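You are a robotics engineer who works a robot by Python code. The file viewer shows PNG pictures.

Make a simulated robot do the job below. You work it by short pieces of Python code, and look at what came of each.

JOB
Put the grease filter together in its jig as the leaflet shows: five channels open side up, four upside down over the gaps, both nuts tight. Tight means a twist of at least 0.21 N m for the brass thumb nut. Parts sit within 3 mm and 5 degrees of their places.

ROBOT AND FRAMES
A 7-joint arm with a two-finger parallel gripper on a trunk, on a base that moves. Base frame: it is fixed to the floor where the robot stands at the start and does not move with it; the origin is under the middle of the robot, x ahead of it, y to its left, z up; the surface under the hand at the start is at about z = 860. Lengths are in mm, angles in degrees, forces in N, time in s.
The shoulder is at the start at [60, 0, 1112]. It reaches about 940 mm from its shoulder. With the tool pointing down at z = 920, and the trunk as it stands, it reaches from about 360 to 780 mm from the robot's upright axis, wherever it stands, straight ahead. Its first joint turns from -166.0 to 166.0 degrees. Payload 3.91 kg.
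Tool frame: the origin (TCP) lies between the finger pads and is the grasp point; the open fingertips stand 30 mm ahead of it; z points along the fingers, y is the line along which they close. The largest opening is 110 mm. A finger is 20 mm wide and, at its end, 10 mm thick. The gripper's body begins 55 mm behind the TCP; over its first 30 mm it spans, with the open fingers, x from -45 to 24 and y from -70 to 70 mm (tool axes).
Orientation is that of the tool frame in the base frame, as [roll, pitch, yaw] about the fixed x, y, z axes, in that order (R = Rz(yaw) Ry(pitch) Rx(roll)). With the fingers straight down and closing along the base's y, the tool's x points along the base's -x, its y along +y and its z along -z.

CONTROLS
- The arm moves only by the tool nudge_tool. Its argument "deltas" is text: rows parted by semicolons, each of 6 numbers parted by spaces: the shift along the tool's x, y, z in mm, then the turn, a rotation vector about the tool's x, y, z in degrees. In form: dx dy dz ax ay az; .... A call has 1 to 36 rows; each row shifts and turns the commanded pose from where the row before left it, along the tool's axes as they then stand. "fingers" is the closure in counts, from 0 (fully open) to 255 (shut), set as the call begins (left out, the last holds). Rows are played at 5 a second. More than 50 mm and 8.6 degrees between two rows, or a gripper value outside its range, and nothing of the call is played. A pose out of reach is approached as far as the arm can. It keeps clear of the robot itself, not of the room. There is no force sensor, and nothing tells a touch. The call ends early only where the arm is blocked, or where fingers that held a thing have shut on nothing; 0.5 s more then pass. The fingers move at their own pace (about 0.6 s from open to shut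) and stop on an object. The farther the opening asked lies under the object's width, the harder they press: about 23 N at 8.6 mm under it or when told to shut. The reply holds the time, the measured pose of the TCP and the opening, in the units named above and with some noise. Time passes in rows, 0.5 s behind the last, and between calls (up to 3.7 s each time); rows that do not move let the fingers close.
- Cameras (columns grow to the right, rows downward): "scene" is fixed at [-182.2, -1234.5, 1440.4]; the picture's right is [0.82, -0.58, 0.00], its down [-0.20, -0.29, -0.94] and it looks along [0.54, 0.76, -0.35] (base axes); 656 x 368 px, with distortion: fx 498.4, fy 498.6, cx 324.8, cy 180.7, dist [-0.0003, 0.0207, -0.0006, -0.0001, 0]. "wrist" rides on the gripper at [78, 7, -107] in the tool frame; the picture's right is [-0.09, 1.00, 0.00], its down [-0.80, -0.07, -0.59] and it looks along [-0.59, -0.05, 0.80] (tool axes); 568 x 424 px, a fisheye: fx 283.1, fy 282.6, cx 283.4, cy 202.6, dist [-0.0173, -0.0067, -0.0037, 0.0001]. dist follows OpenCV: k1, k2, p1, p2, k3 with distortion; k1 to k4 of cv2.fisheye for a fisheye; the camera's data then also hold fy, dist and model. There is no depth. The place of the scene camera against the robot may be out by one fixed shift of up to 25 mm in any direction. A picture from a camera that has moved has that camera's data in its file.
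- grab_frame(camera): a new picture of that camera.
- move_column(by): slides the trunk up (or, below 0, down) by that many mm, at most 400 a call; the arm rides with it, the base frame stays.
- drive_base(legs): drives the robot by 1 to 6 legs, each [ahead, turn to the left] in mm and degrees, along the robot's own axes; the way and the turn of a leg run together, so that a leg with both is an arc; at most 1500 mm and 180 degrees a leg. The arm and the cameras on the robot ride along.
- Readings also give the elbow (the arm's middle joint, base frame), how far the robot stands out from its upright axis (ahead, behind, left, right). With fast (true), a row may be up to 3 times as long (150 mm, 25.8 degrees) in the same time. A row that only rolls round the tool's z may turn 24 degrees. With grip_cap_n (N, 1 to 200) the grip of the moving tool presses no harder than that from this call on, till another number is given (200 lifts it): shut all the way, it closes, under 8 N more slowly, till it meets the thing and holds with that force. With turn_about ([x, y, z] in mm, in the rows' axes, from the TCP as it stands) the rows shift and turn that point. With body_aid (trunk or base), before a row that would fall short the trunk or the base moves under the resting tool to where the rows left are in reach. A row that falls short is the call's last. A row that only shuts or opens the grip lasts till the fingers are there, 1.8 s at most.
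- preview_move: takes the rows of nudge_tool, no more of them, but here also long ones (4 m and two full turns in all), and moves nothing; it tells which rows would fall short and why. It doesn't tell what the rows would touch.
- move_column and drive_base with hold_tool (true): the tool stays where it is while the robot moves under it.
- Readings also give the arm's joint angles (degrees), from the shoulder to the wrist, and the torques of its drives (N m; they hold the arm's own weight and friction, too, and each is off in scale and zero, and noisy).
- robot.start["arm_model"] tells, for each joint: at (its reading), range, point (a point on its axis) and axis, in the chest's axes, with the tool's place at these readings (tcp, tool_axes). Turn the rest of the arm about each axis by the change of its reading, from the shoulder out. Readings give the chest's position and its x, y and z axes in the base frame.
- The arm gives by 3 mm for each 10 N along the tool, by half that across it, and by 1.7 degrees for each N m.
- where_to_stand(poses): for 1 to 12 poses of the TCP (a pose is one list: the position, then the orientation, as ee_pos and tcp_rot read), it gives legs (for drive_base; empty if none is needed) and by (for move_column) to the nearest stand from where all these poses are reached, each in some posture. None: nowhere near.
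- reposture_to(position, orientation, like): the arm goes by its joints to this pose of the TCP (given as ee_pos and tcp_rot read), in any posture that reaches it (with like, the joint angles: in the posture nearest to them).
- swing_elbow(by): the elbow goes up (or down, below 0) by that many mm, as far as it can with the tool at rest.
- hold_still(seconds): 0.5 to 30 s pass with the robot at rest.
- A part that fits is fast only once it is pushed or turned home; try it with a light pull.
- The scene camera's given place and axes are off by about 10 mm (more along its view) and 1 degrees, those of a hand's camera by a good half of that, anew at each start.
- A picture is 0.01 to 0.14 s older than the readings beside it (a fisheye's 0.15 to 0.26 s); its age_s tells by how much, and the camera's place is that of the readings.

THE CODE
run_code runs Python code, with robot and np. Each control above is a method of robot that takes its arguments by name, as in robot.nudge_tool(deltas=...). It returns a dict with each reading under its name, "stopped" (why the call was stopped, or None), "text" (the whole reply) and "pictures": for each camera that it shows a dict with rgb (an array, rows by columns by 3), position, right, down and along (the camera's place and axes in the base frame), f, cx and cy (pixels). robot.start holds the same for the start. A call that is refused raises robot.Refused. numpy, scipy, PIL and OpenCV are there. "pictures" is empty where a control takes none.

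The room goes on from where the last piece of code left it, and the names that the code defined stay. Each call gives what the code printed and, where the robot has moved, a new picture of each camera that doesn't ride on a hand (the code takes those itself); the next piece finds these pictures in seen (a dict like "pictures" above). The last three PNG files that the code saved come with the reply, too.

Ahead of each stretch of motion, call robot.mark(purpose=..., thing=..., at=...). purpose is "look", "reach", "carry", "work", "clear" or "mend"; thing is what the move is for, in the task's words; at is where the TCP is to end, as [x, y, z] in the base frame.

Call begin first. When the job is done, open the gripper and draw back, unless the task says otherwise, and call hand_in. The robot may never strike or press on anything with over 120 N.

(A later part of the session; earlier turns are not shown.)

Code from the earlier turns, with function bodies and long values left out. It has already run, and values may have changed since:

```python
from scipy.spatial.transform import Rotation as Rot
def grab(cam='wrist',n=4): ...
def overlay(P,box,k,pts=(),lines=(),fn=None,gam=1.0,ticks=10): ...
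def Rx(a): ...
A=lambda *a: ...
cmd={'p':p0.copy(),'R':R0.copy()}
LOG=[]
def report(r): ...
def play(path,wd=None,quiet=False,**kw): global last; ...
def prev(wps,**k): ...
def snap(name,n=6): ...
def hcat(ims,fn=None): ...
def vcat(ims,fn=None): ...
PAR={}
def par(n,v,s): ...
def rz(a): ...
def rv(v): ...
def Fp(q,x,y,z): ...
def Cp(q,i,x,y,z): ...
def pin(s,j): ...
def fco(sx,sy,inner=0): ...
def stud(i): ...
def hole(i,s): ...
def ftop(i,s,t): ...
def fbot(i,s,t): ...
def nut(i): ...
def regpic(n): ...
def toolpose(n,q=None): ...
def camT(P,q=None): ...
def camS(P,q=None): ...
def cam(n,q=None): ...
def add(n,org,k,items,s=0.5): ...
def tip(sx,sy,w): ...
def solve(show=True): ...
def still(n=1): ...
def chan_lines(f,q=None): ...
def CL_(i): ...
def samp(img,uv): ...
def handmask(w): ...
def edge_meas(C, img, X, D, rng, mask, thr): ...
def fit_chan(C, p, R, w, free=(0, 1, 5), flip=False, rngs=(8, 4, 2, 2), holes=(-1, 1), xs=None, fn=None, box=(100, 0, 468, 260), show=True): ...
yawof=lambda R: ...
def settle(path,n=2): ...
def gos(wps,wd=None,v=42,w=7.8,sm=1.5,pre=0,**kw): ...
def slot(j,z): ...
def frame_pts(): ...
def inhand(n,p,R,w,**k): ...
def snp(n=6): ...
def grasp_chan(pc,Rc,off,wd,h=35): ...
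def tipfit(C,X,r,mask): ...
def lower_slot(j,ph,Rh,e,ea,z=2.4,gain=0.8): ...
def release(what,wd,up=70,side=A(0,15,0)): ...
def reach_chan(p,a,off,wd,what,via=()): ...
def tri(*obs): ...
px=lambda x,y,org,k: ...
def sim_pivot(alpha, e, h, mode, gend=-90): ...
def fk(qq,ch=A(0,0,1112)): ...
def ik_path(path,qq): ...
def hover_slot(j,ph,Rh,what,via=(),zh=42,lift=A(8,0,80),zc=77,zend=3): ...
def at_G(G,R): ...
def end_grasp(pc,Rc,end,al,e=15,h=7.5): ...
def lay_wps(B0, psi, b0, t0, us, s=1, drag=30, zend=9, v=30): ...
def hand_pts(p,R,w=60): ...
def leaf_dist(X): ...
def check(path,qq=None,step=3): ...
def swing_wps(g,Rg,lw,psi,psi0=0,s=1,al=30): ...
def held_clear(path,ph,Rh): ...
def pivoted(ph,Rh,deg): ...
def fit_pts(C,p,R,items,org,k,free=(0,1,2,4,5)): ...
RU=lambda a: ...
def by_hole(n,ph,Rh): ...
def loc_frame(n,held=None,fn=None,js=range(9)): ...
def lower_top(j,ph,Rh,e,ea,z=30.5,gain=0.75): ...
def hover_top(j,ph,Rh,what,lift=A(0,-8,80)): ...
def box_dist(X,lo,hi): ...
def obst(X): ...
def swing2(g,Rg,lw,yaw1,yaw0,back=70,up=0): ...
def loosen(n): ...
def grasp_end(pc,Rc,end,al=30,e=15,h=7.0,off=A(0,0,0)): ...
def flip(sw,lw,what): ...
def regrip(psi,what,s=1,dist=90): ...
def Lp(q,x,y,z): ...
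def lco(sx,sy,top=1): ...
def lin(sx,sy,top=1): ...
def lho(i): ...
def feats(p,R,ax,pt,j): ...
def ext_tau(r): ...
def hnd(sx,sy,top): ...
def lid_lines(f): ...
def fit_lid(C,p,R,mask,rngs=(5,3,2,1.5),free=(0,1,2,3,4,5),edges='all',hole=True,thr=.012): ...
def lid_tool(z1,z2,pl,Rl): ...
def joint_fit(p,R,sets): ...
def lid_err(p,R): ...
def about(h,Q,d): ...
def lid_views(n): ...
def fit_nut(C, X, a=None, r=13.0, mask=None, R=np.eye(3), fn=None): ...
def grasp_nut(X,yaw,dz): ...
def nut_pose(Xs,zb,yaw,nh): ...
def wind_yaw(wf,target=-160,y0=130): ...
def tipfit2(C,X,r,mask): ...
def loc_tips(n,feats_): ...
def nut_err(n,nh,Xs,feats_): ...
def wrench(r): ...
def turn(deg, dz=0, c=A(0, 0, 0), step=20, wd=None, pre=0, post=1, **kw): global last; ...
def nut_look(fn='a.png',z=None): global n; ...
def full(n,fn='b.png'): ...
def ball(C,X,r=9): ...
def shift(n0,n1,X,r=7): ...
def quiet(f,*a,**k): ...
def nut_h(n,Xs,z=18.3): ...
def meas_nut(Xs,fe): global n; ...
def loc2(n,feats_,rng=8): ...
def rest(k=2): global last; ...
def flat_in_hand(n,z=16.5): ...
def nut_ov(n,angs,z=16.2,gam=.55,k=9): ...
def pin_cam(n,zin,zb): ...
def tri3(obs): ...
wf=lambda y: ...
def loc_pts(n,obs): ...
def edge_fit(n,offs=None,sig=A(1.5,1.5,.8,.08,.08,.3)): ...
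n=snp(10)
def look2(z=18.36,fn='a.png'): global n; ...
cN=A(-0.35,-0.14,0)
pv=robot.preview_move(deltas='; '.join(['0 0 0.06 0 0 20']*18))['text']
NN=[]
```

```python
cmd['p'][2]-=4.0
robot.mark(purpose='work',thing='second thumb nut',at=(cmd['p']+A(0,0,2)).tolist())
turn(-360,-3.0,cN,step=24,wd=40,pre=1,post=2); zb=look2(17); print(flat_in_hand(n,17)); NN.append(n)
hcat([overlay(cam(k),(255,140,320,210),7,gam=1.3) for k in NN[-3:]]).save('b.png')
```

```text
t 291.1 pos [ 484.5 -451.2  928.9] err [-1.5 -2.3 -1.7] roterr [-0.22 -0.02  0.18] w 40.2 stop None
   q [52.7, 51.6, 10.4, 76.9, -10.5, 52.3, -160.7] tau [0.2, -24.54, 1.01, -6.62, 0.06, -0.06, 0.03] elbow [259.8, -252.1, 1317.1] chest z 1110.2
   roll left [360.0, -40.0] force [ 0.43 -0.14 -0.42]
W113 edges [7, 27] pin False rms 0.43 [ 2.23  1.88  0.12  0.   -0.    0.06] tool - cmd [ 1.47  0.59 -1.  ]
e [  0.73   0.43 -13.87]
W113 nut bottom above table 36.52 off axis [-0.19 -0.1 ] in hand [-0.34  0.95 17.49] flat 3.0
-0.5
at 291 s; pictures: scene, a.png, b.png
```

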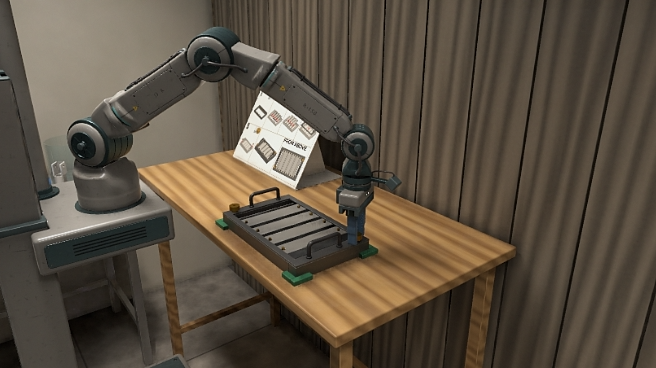

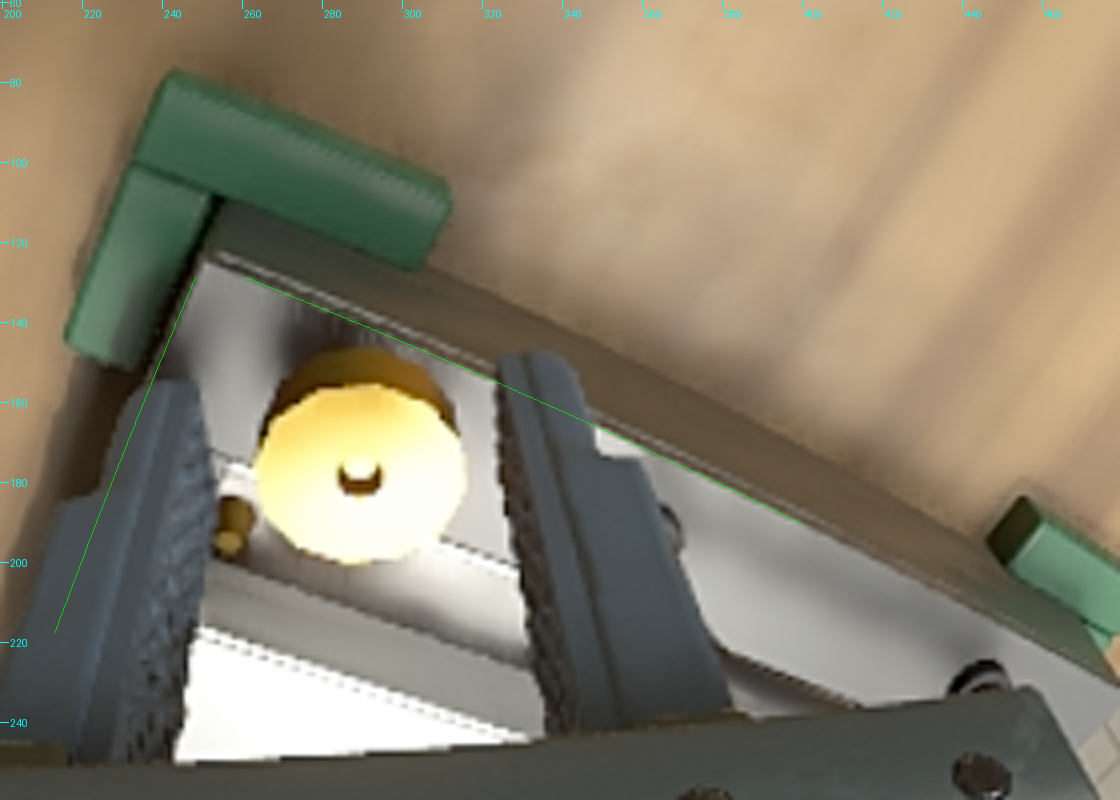

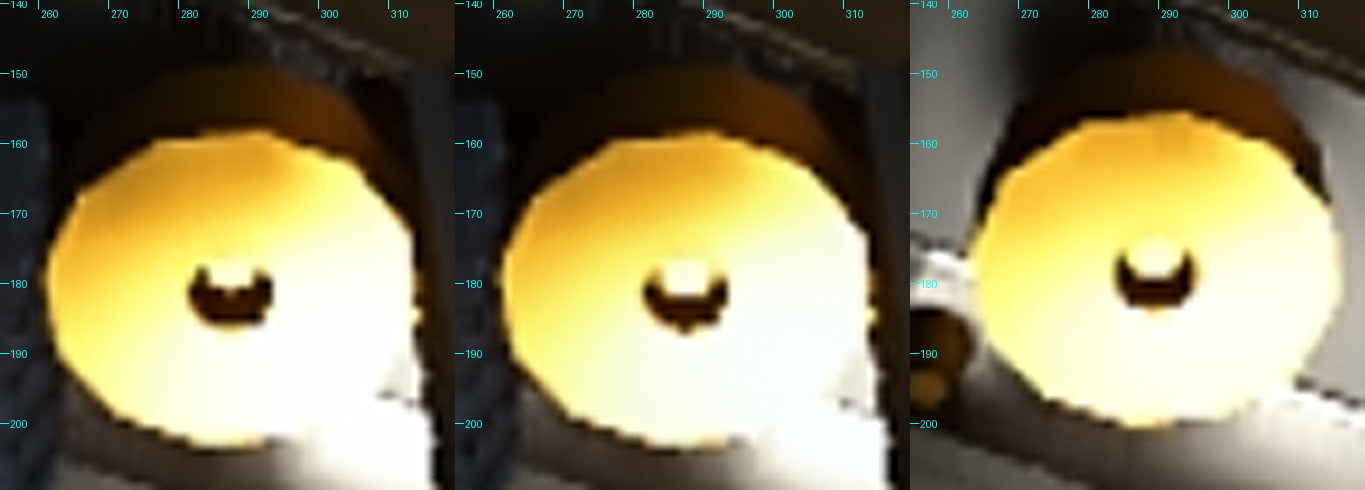

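```python
def turn_rows(angs,dz=0):
    global last
    deg=sum(angs); r=robot.nudge_tool(deltas='; '.join('0 0 %.4f 0 0 %.3f'%(dz*a/deg,a) for a in angs),turn_about=[float(cN[0]),float(cN[1]),0.]); last=r
    R1=cmd['R']@Rot.from_euler('z',deg,degrees=True).as_matrix(); cmd['p']=cmd['p']+cmd['R']@(cN+A(0,0,dz))-R1@cN; cmd['R']=R1
    LOG.append(({k:v for k,v in r.items() if k!='pictures'},cmd['p'].copy(),cmd['R'].copy())); report(r)
    if r['stopped']: print(r['text']); raise RuntimeError('stopped')
    return r['joint torques'][6]
robot.mark(purpose='work',thing='second thumb nut',at=cmd['p'].tolist())
q1=(cmd['p']+cmd['R']@A(0,0.9,0),cmd['R'].copy()); play([q1,q1],wd=0)
tot=0; NB=[]
for angs in ([20,20,20,10,5],[20,15,5],[20,15,5],[20,15,5],[20,15,5],[20,15,5],[20,15,5]):
    t=turn_rows(angs,sum(angs)/360); tot+=sum(angs); n=snp(8); NB.append(n); f_=flat_in_hand(n,17); print('total',tot,'torque',t,'flat',f_)
    if t>.2 or abs(f_)>7: break
hcat([overlay(cam(k),(255,140,320,210),6,gam=.8) for k in NB[-4:]]).save('b.png')
```

```text
t 291.8 pos [ 484.6 -451.   928.8] err [-0.6 -1.6 -1.8] roterr [-0.22 -0.02  0.18] w 27.0 stop None
   q [52.8, 51.5, 10.4, 77.0, -10.5, 52.2, -160.7] tau [-0.13, -24.23, 0.59, -5.52, -0.06, 0.56, 0.03] elbow [261.0, -251.2, 1321.7] chest z 1110.2
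t 293.2 pos [ 484.2 -451.1  928.6] err [-0.6 -1.9 -1.8] roterr [-0.49 -0.08  0.18] w 27.1 stop None
   q [41.9, 51.3, -7.8, 77.3, 7.5, 51.5, -97.3] tau [1.82, -23.55, -1.68, -5.93, -0.09, 0.55, 0.3] elbow [293.5, -218.1, 1320.4] chest z 1111.2
total 75 torque 0.3 flat -10.0
at 293 s; pictures: scene, b.png
```

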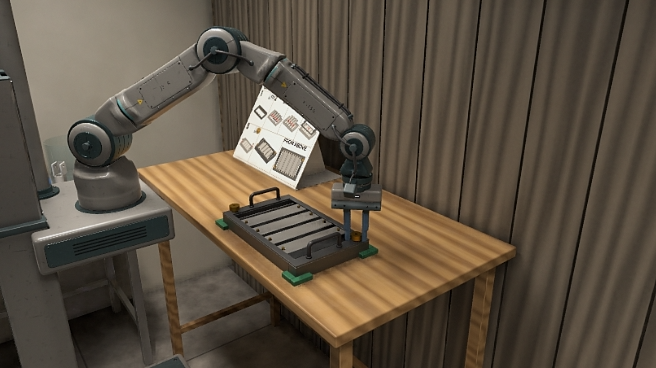

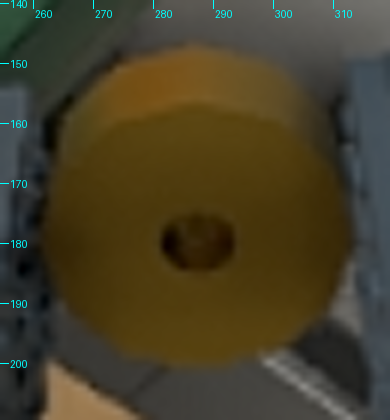

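```python
robot.mark(purpose='work',thing='second thumb nut',at=cmd['p'].tolist())
for angs in ([5,5,4,4],[4,4,4]):
    t=turn_rows(angs); tot+=sum(angs); n=snp(10); NB.append(n); f_=flat_in_hand(n,17); print('total',tot,'torque',t,'flat',f_,wrench(last))
hcat([overlay(cam(k),(255,140,320,210),7,gam=.6) for k in NB[-3:]]).save('b.png'); full(n,'a.png')
S=grab('scene',8); overlay(camS(S),(205,170,385,295),7,fn='c.png',gam=.8)
```

```text
t 294.4 pos [ 483.3 -451.   928.7] err [-1.5 -2.  -1.7] roterr [-0.4  -0.1   0.18] w 26.4 stop None
   q [39.6, 51.6, -11.7, 77.4, 11.3, 51.8, -81.8] tau [-0.55, -24.17, -1.21, -5.07, 0.16, 0.48, 0.03] elbow [300.0, -212.1, 1321.1] chest z 1111.2
total 93 torque 0.03 flat 4.5 [ 0.88 -2.34  0.22]
t 295.2 pos [ 485.3 -450.1  928.5] err [ 0.5 -1.1 -1.9] roterr [-0.41 -0.02  0.88] w 25.8 stop None
   q [38.1, 51.8, -14.1, 77.3, 13.7, 52.2, -72.0] tau [0.76, -25.05, -2.92, -5.53, 0.15, 0.55, 0.47] elbow [309.4, -205.0, 1319.9] chest z 1111.2
total 105 torque 0.47 flat -12.0 [ 1.6  -1.89 -1.59]
at 295 s; pictures: scene, b.png, a.png, c.png
```

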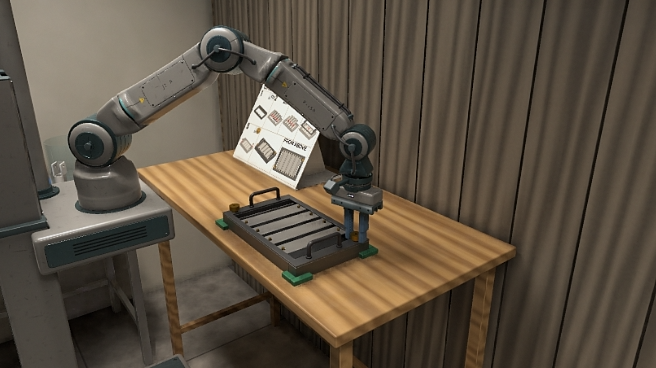

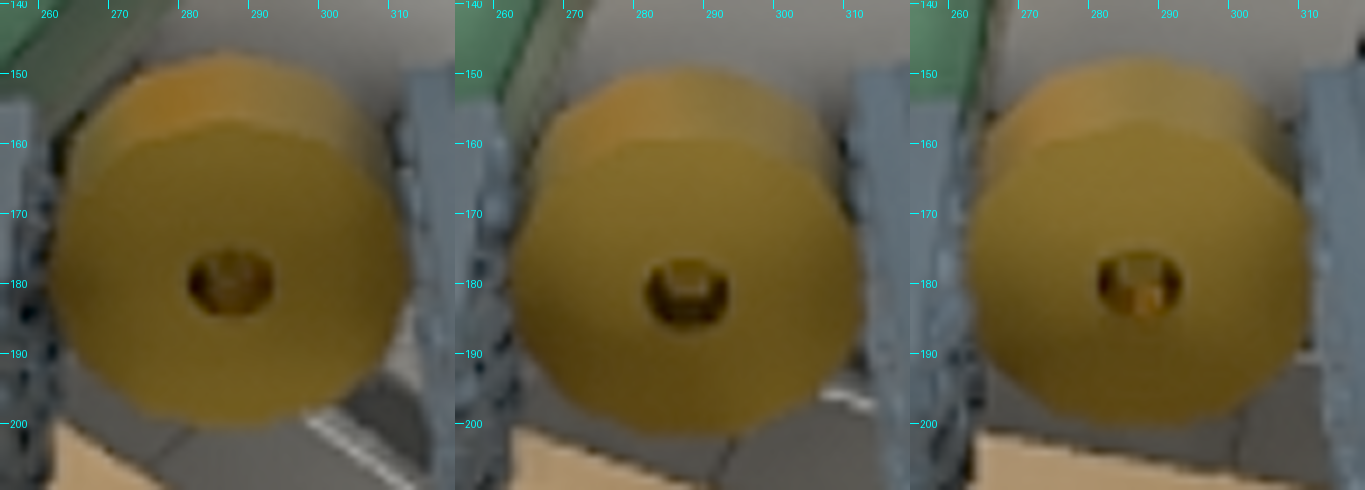

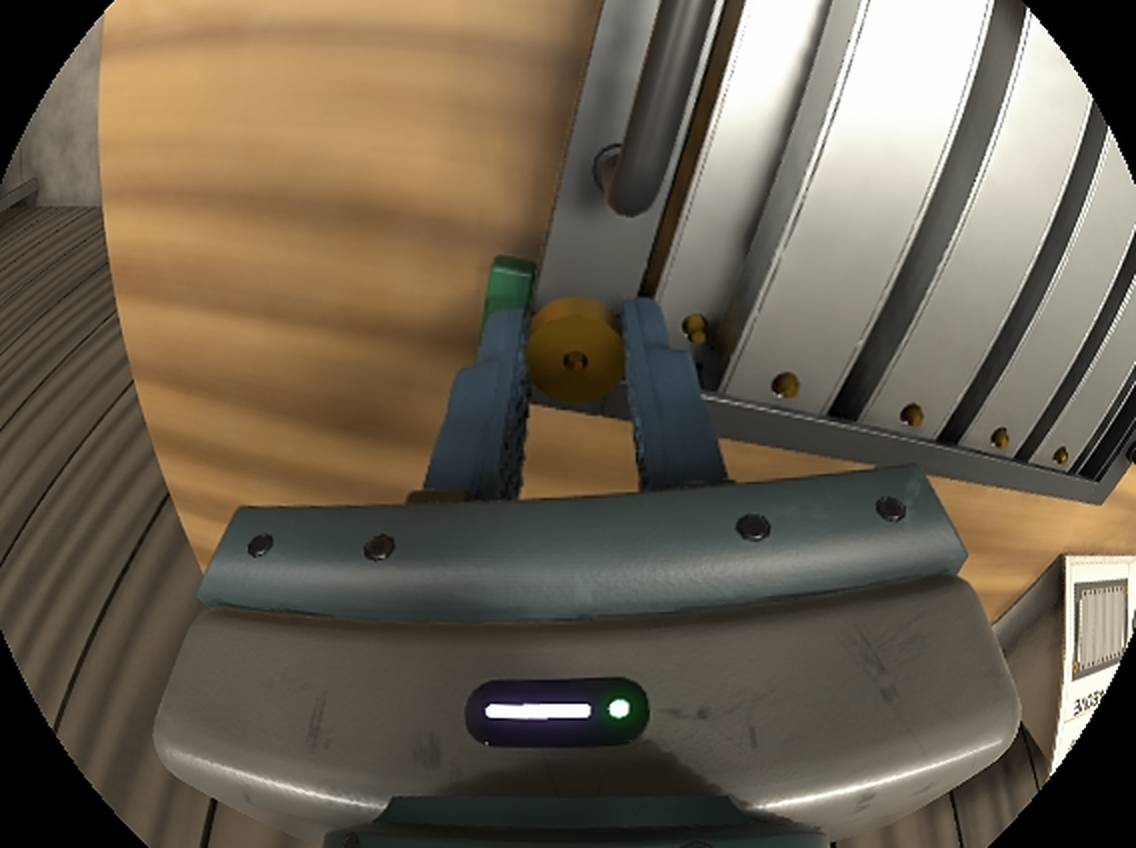

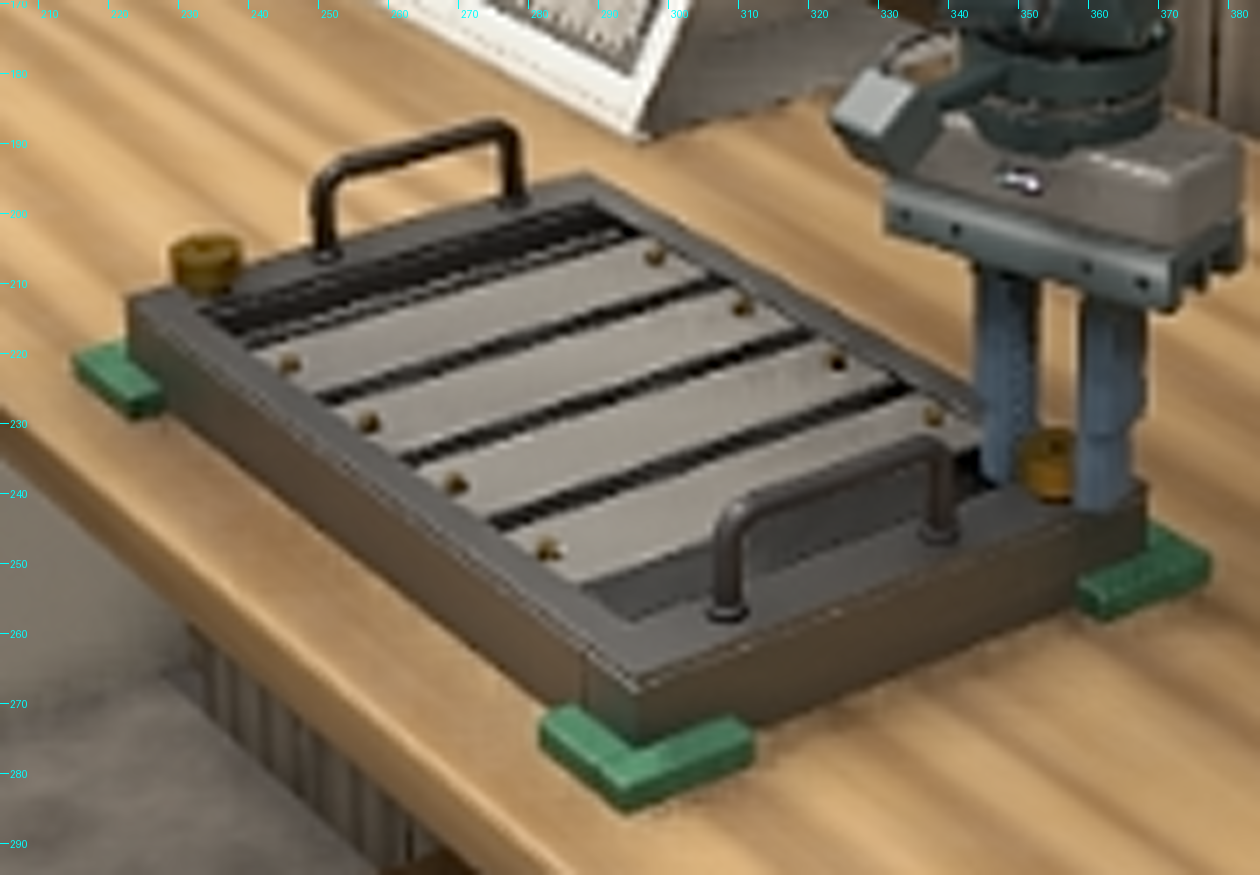

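```python
p0=cmd['p'].copy(); g=p0+A(-35,30,150)
robot.mark(purpose='clear',thing='second thumb nut',at=g.tolist())
gos([(p0+A(0,0,25),cmd['R'],16),(p0+A(0,0,70),cmd['R'],30),(g,cmd['R'],35)],wd=60,pre=2)
n=snp(10); full(n,'a.png')
overlay(cam(n),(200,0,568,260),3,pts=frame_pts(),fn='b.png',ticks=0)
S=grab('scene',8); overlay(camS(S),(205,170,385,295),7,pts=[pin(s,j)(PAR) for s in (-1,1) for j in (1,3,5,7)],fn='c.png',gam=.8)
```

```text
t 298.0 pos [ 450.7 -419.4 1077.9] err [ 0.9 -0.4 -2.5] roterr [-0.41 -0.01 -0.22] w 59.8 stop None
   q [36.2, 34.6, -16.2, 83.0, 9.9, 63.5, -69.6] tau [0.31, -20.31, -1.64, -7.35, 0.01, 0.1, 0.04] elbow [251.5, -155.5, 1405.6] chest z 1111.2
at 298 s; pictures: scene, a.png, b.png, c.png
```

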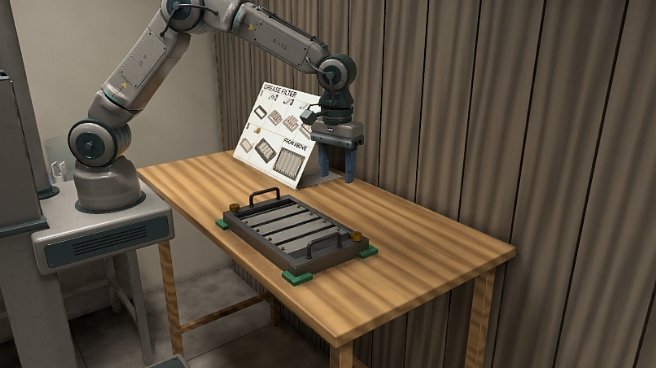

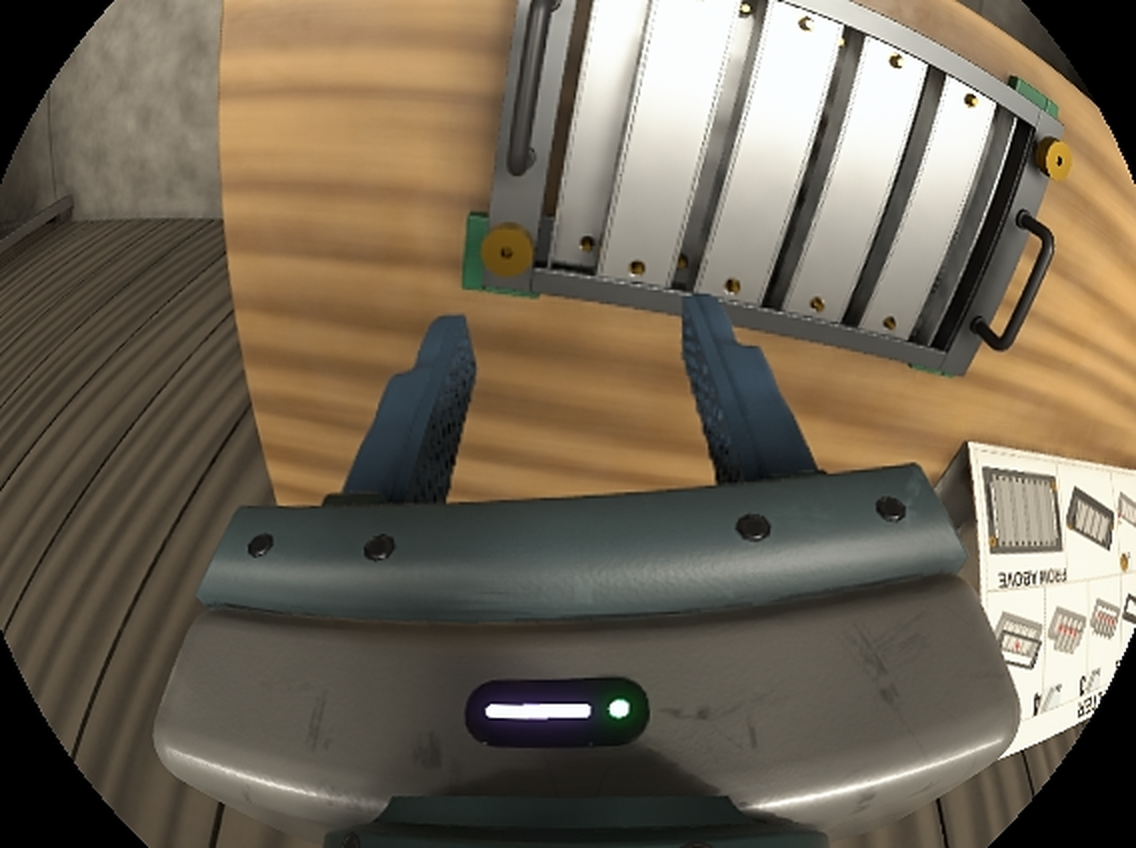

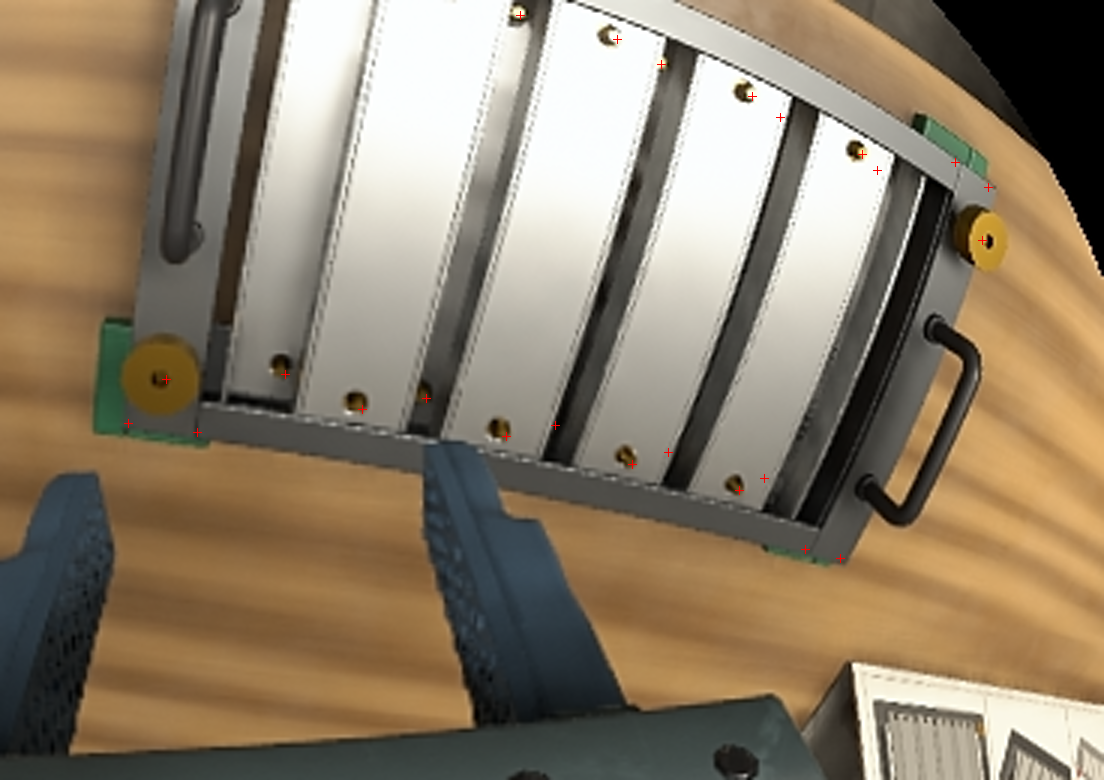

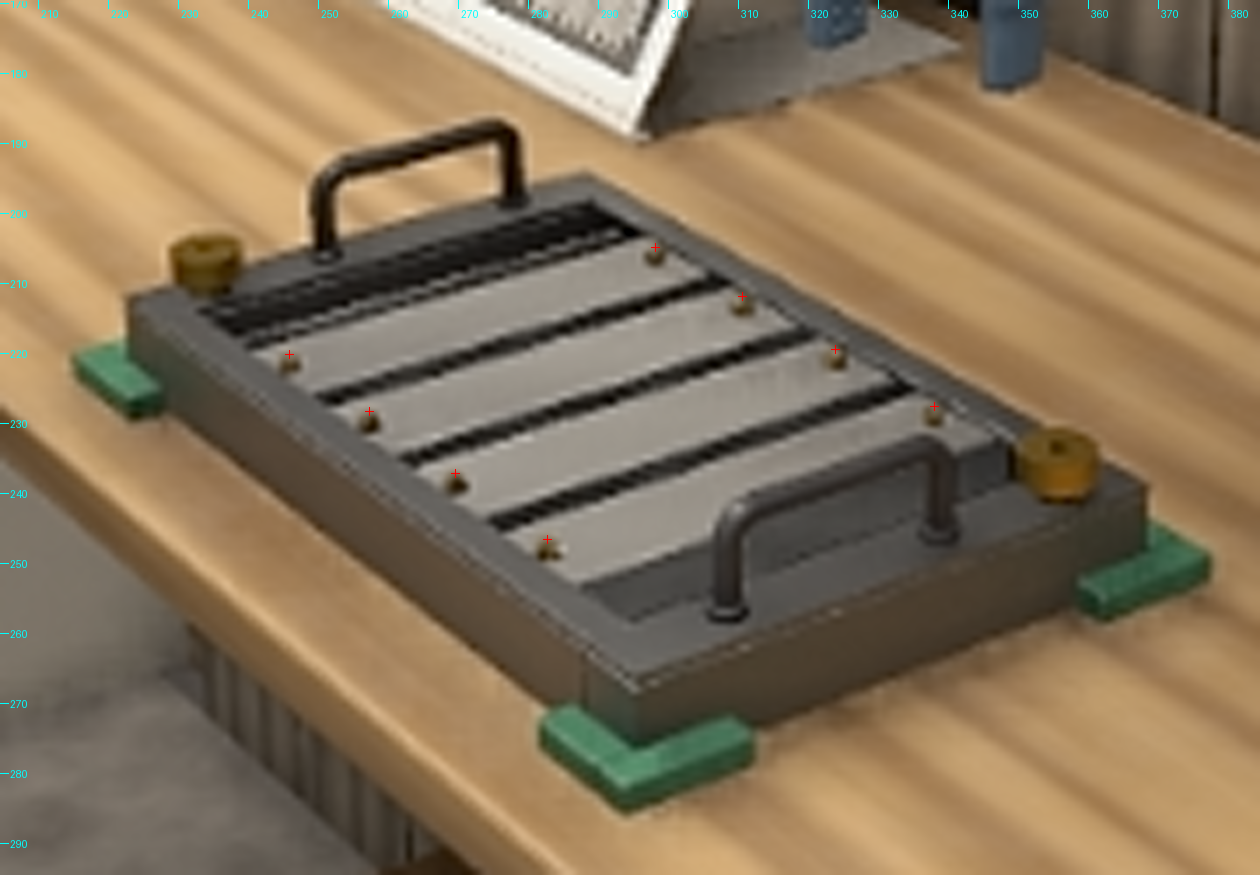

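Request:
hand_in()

```text
Handed in.
```

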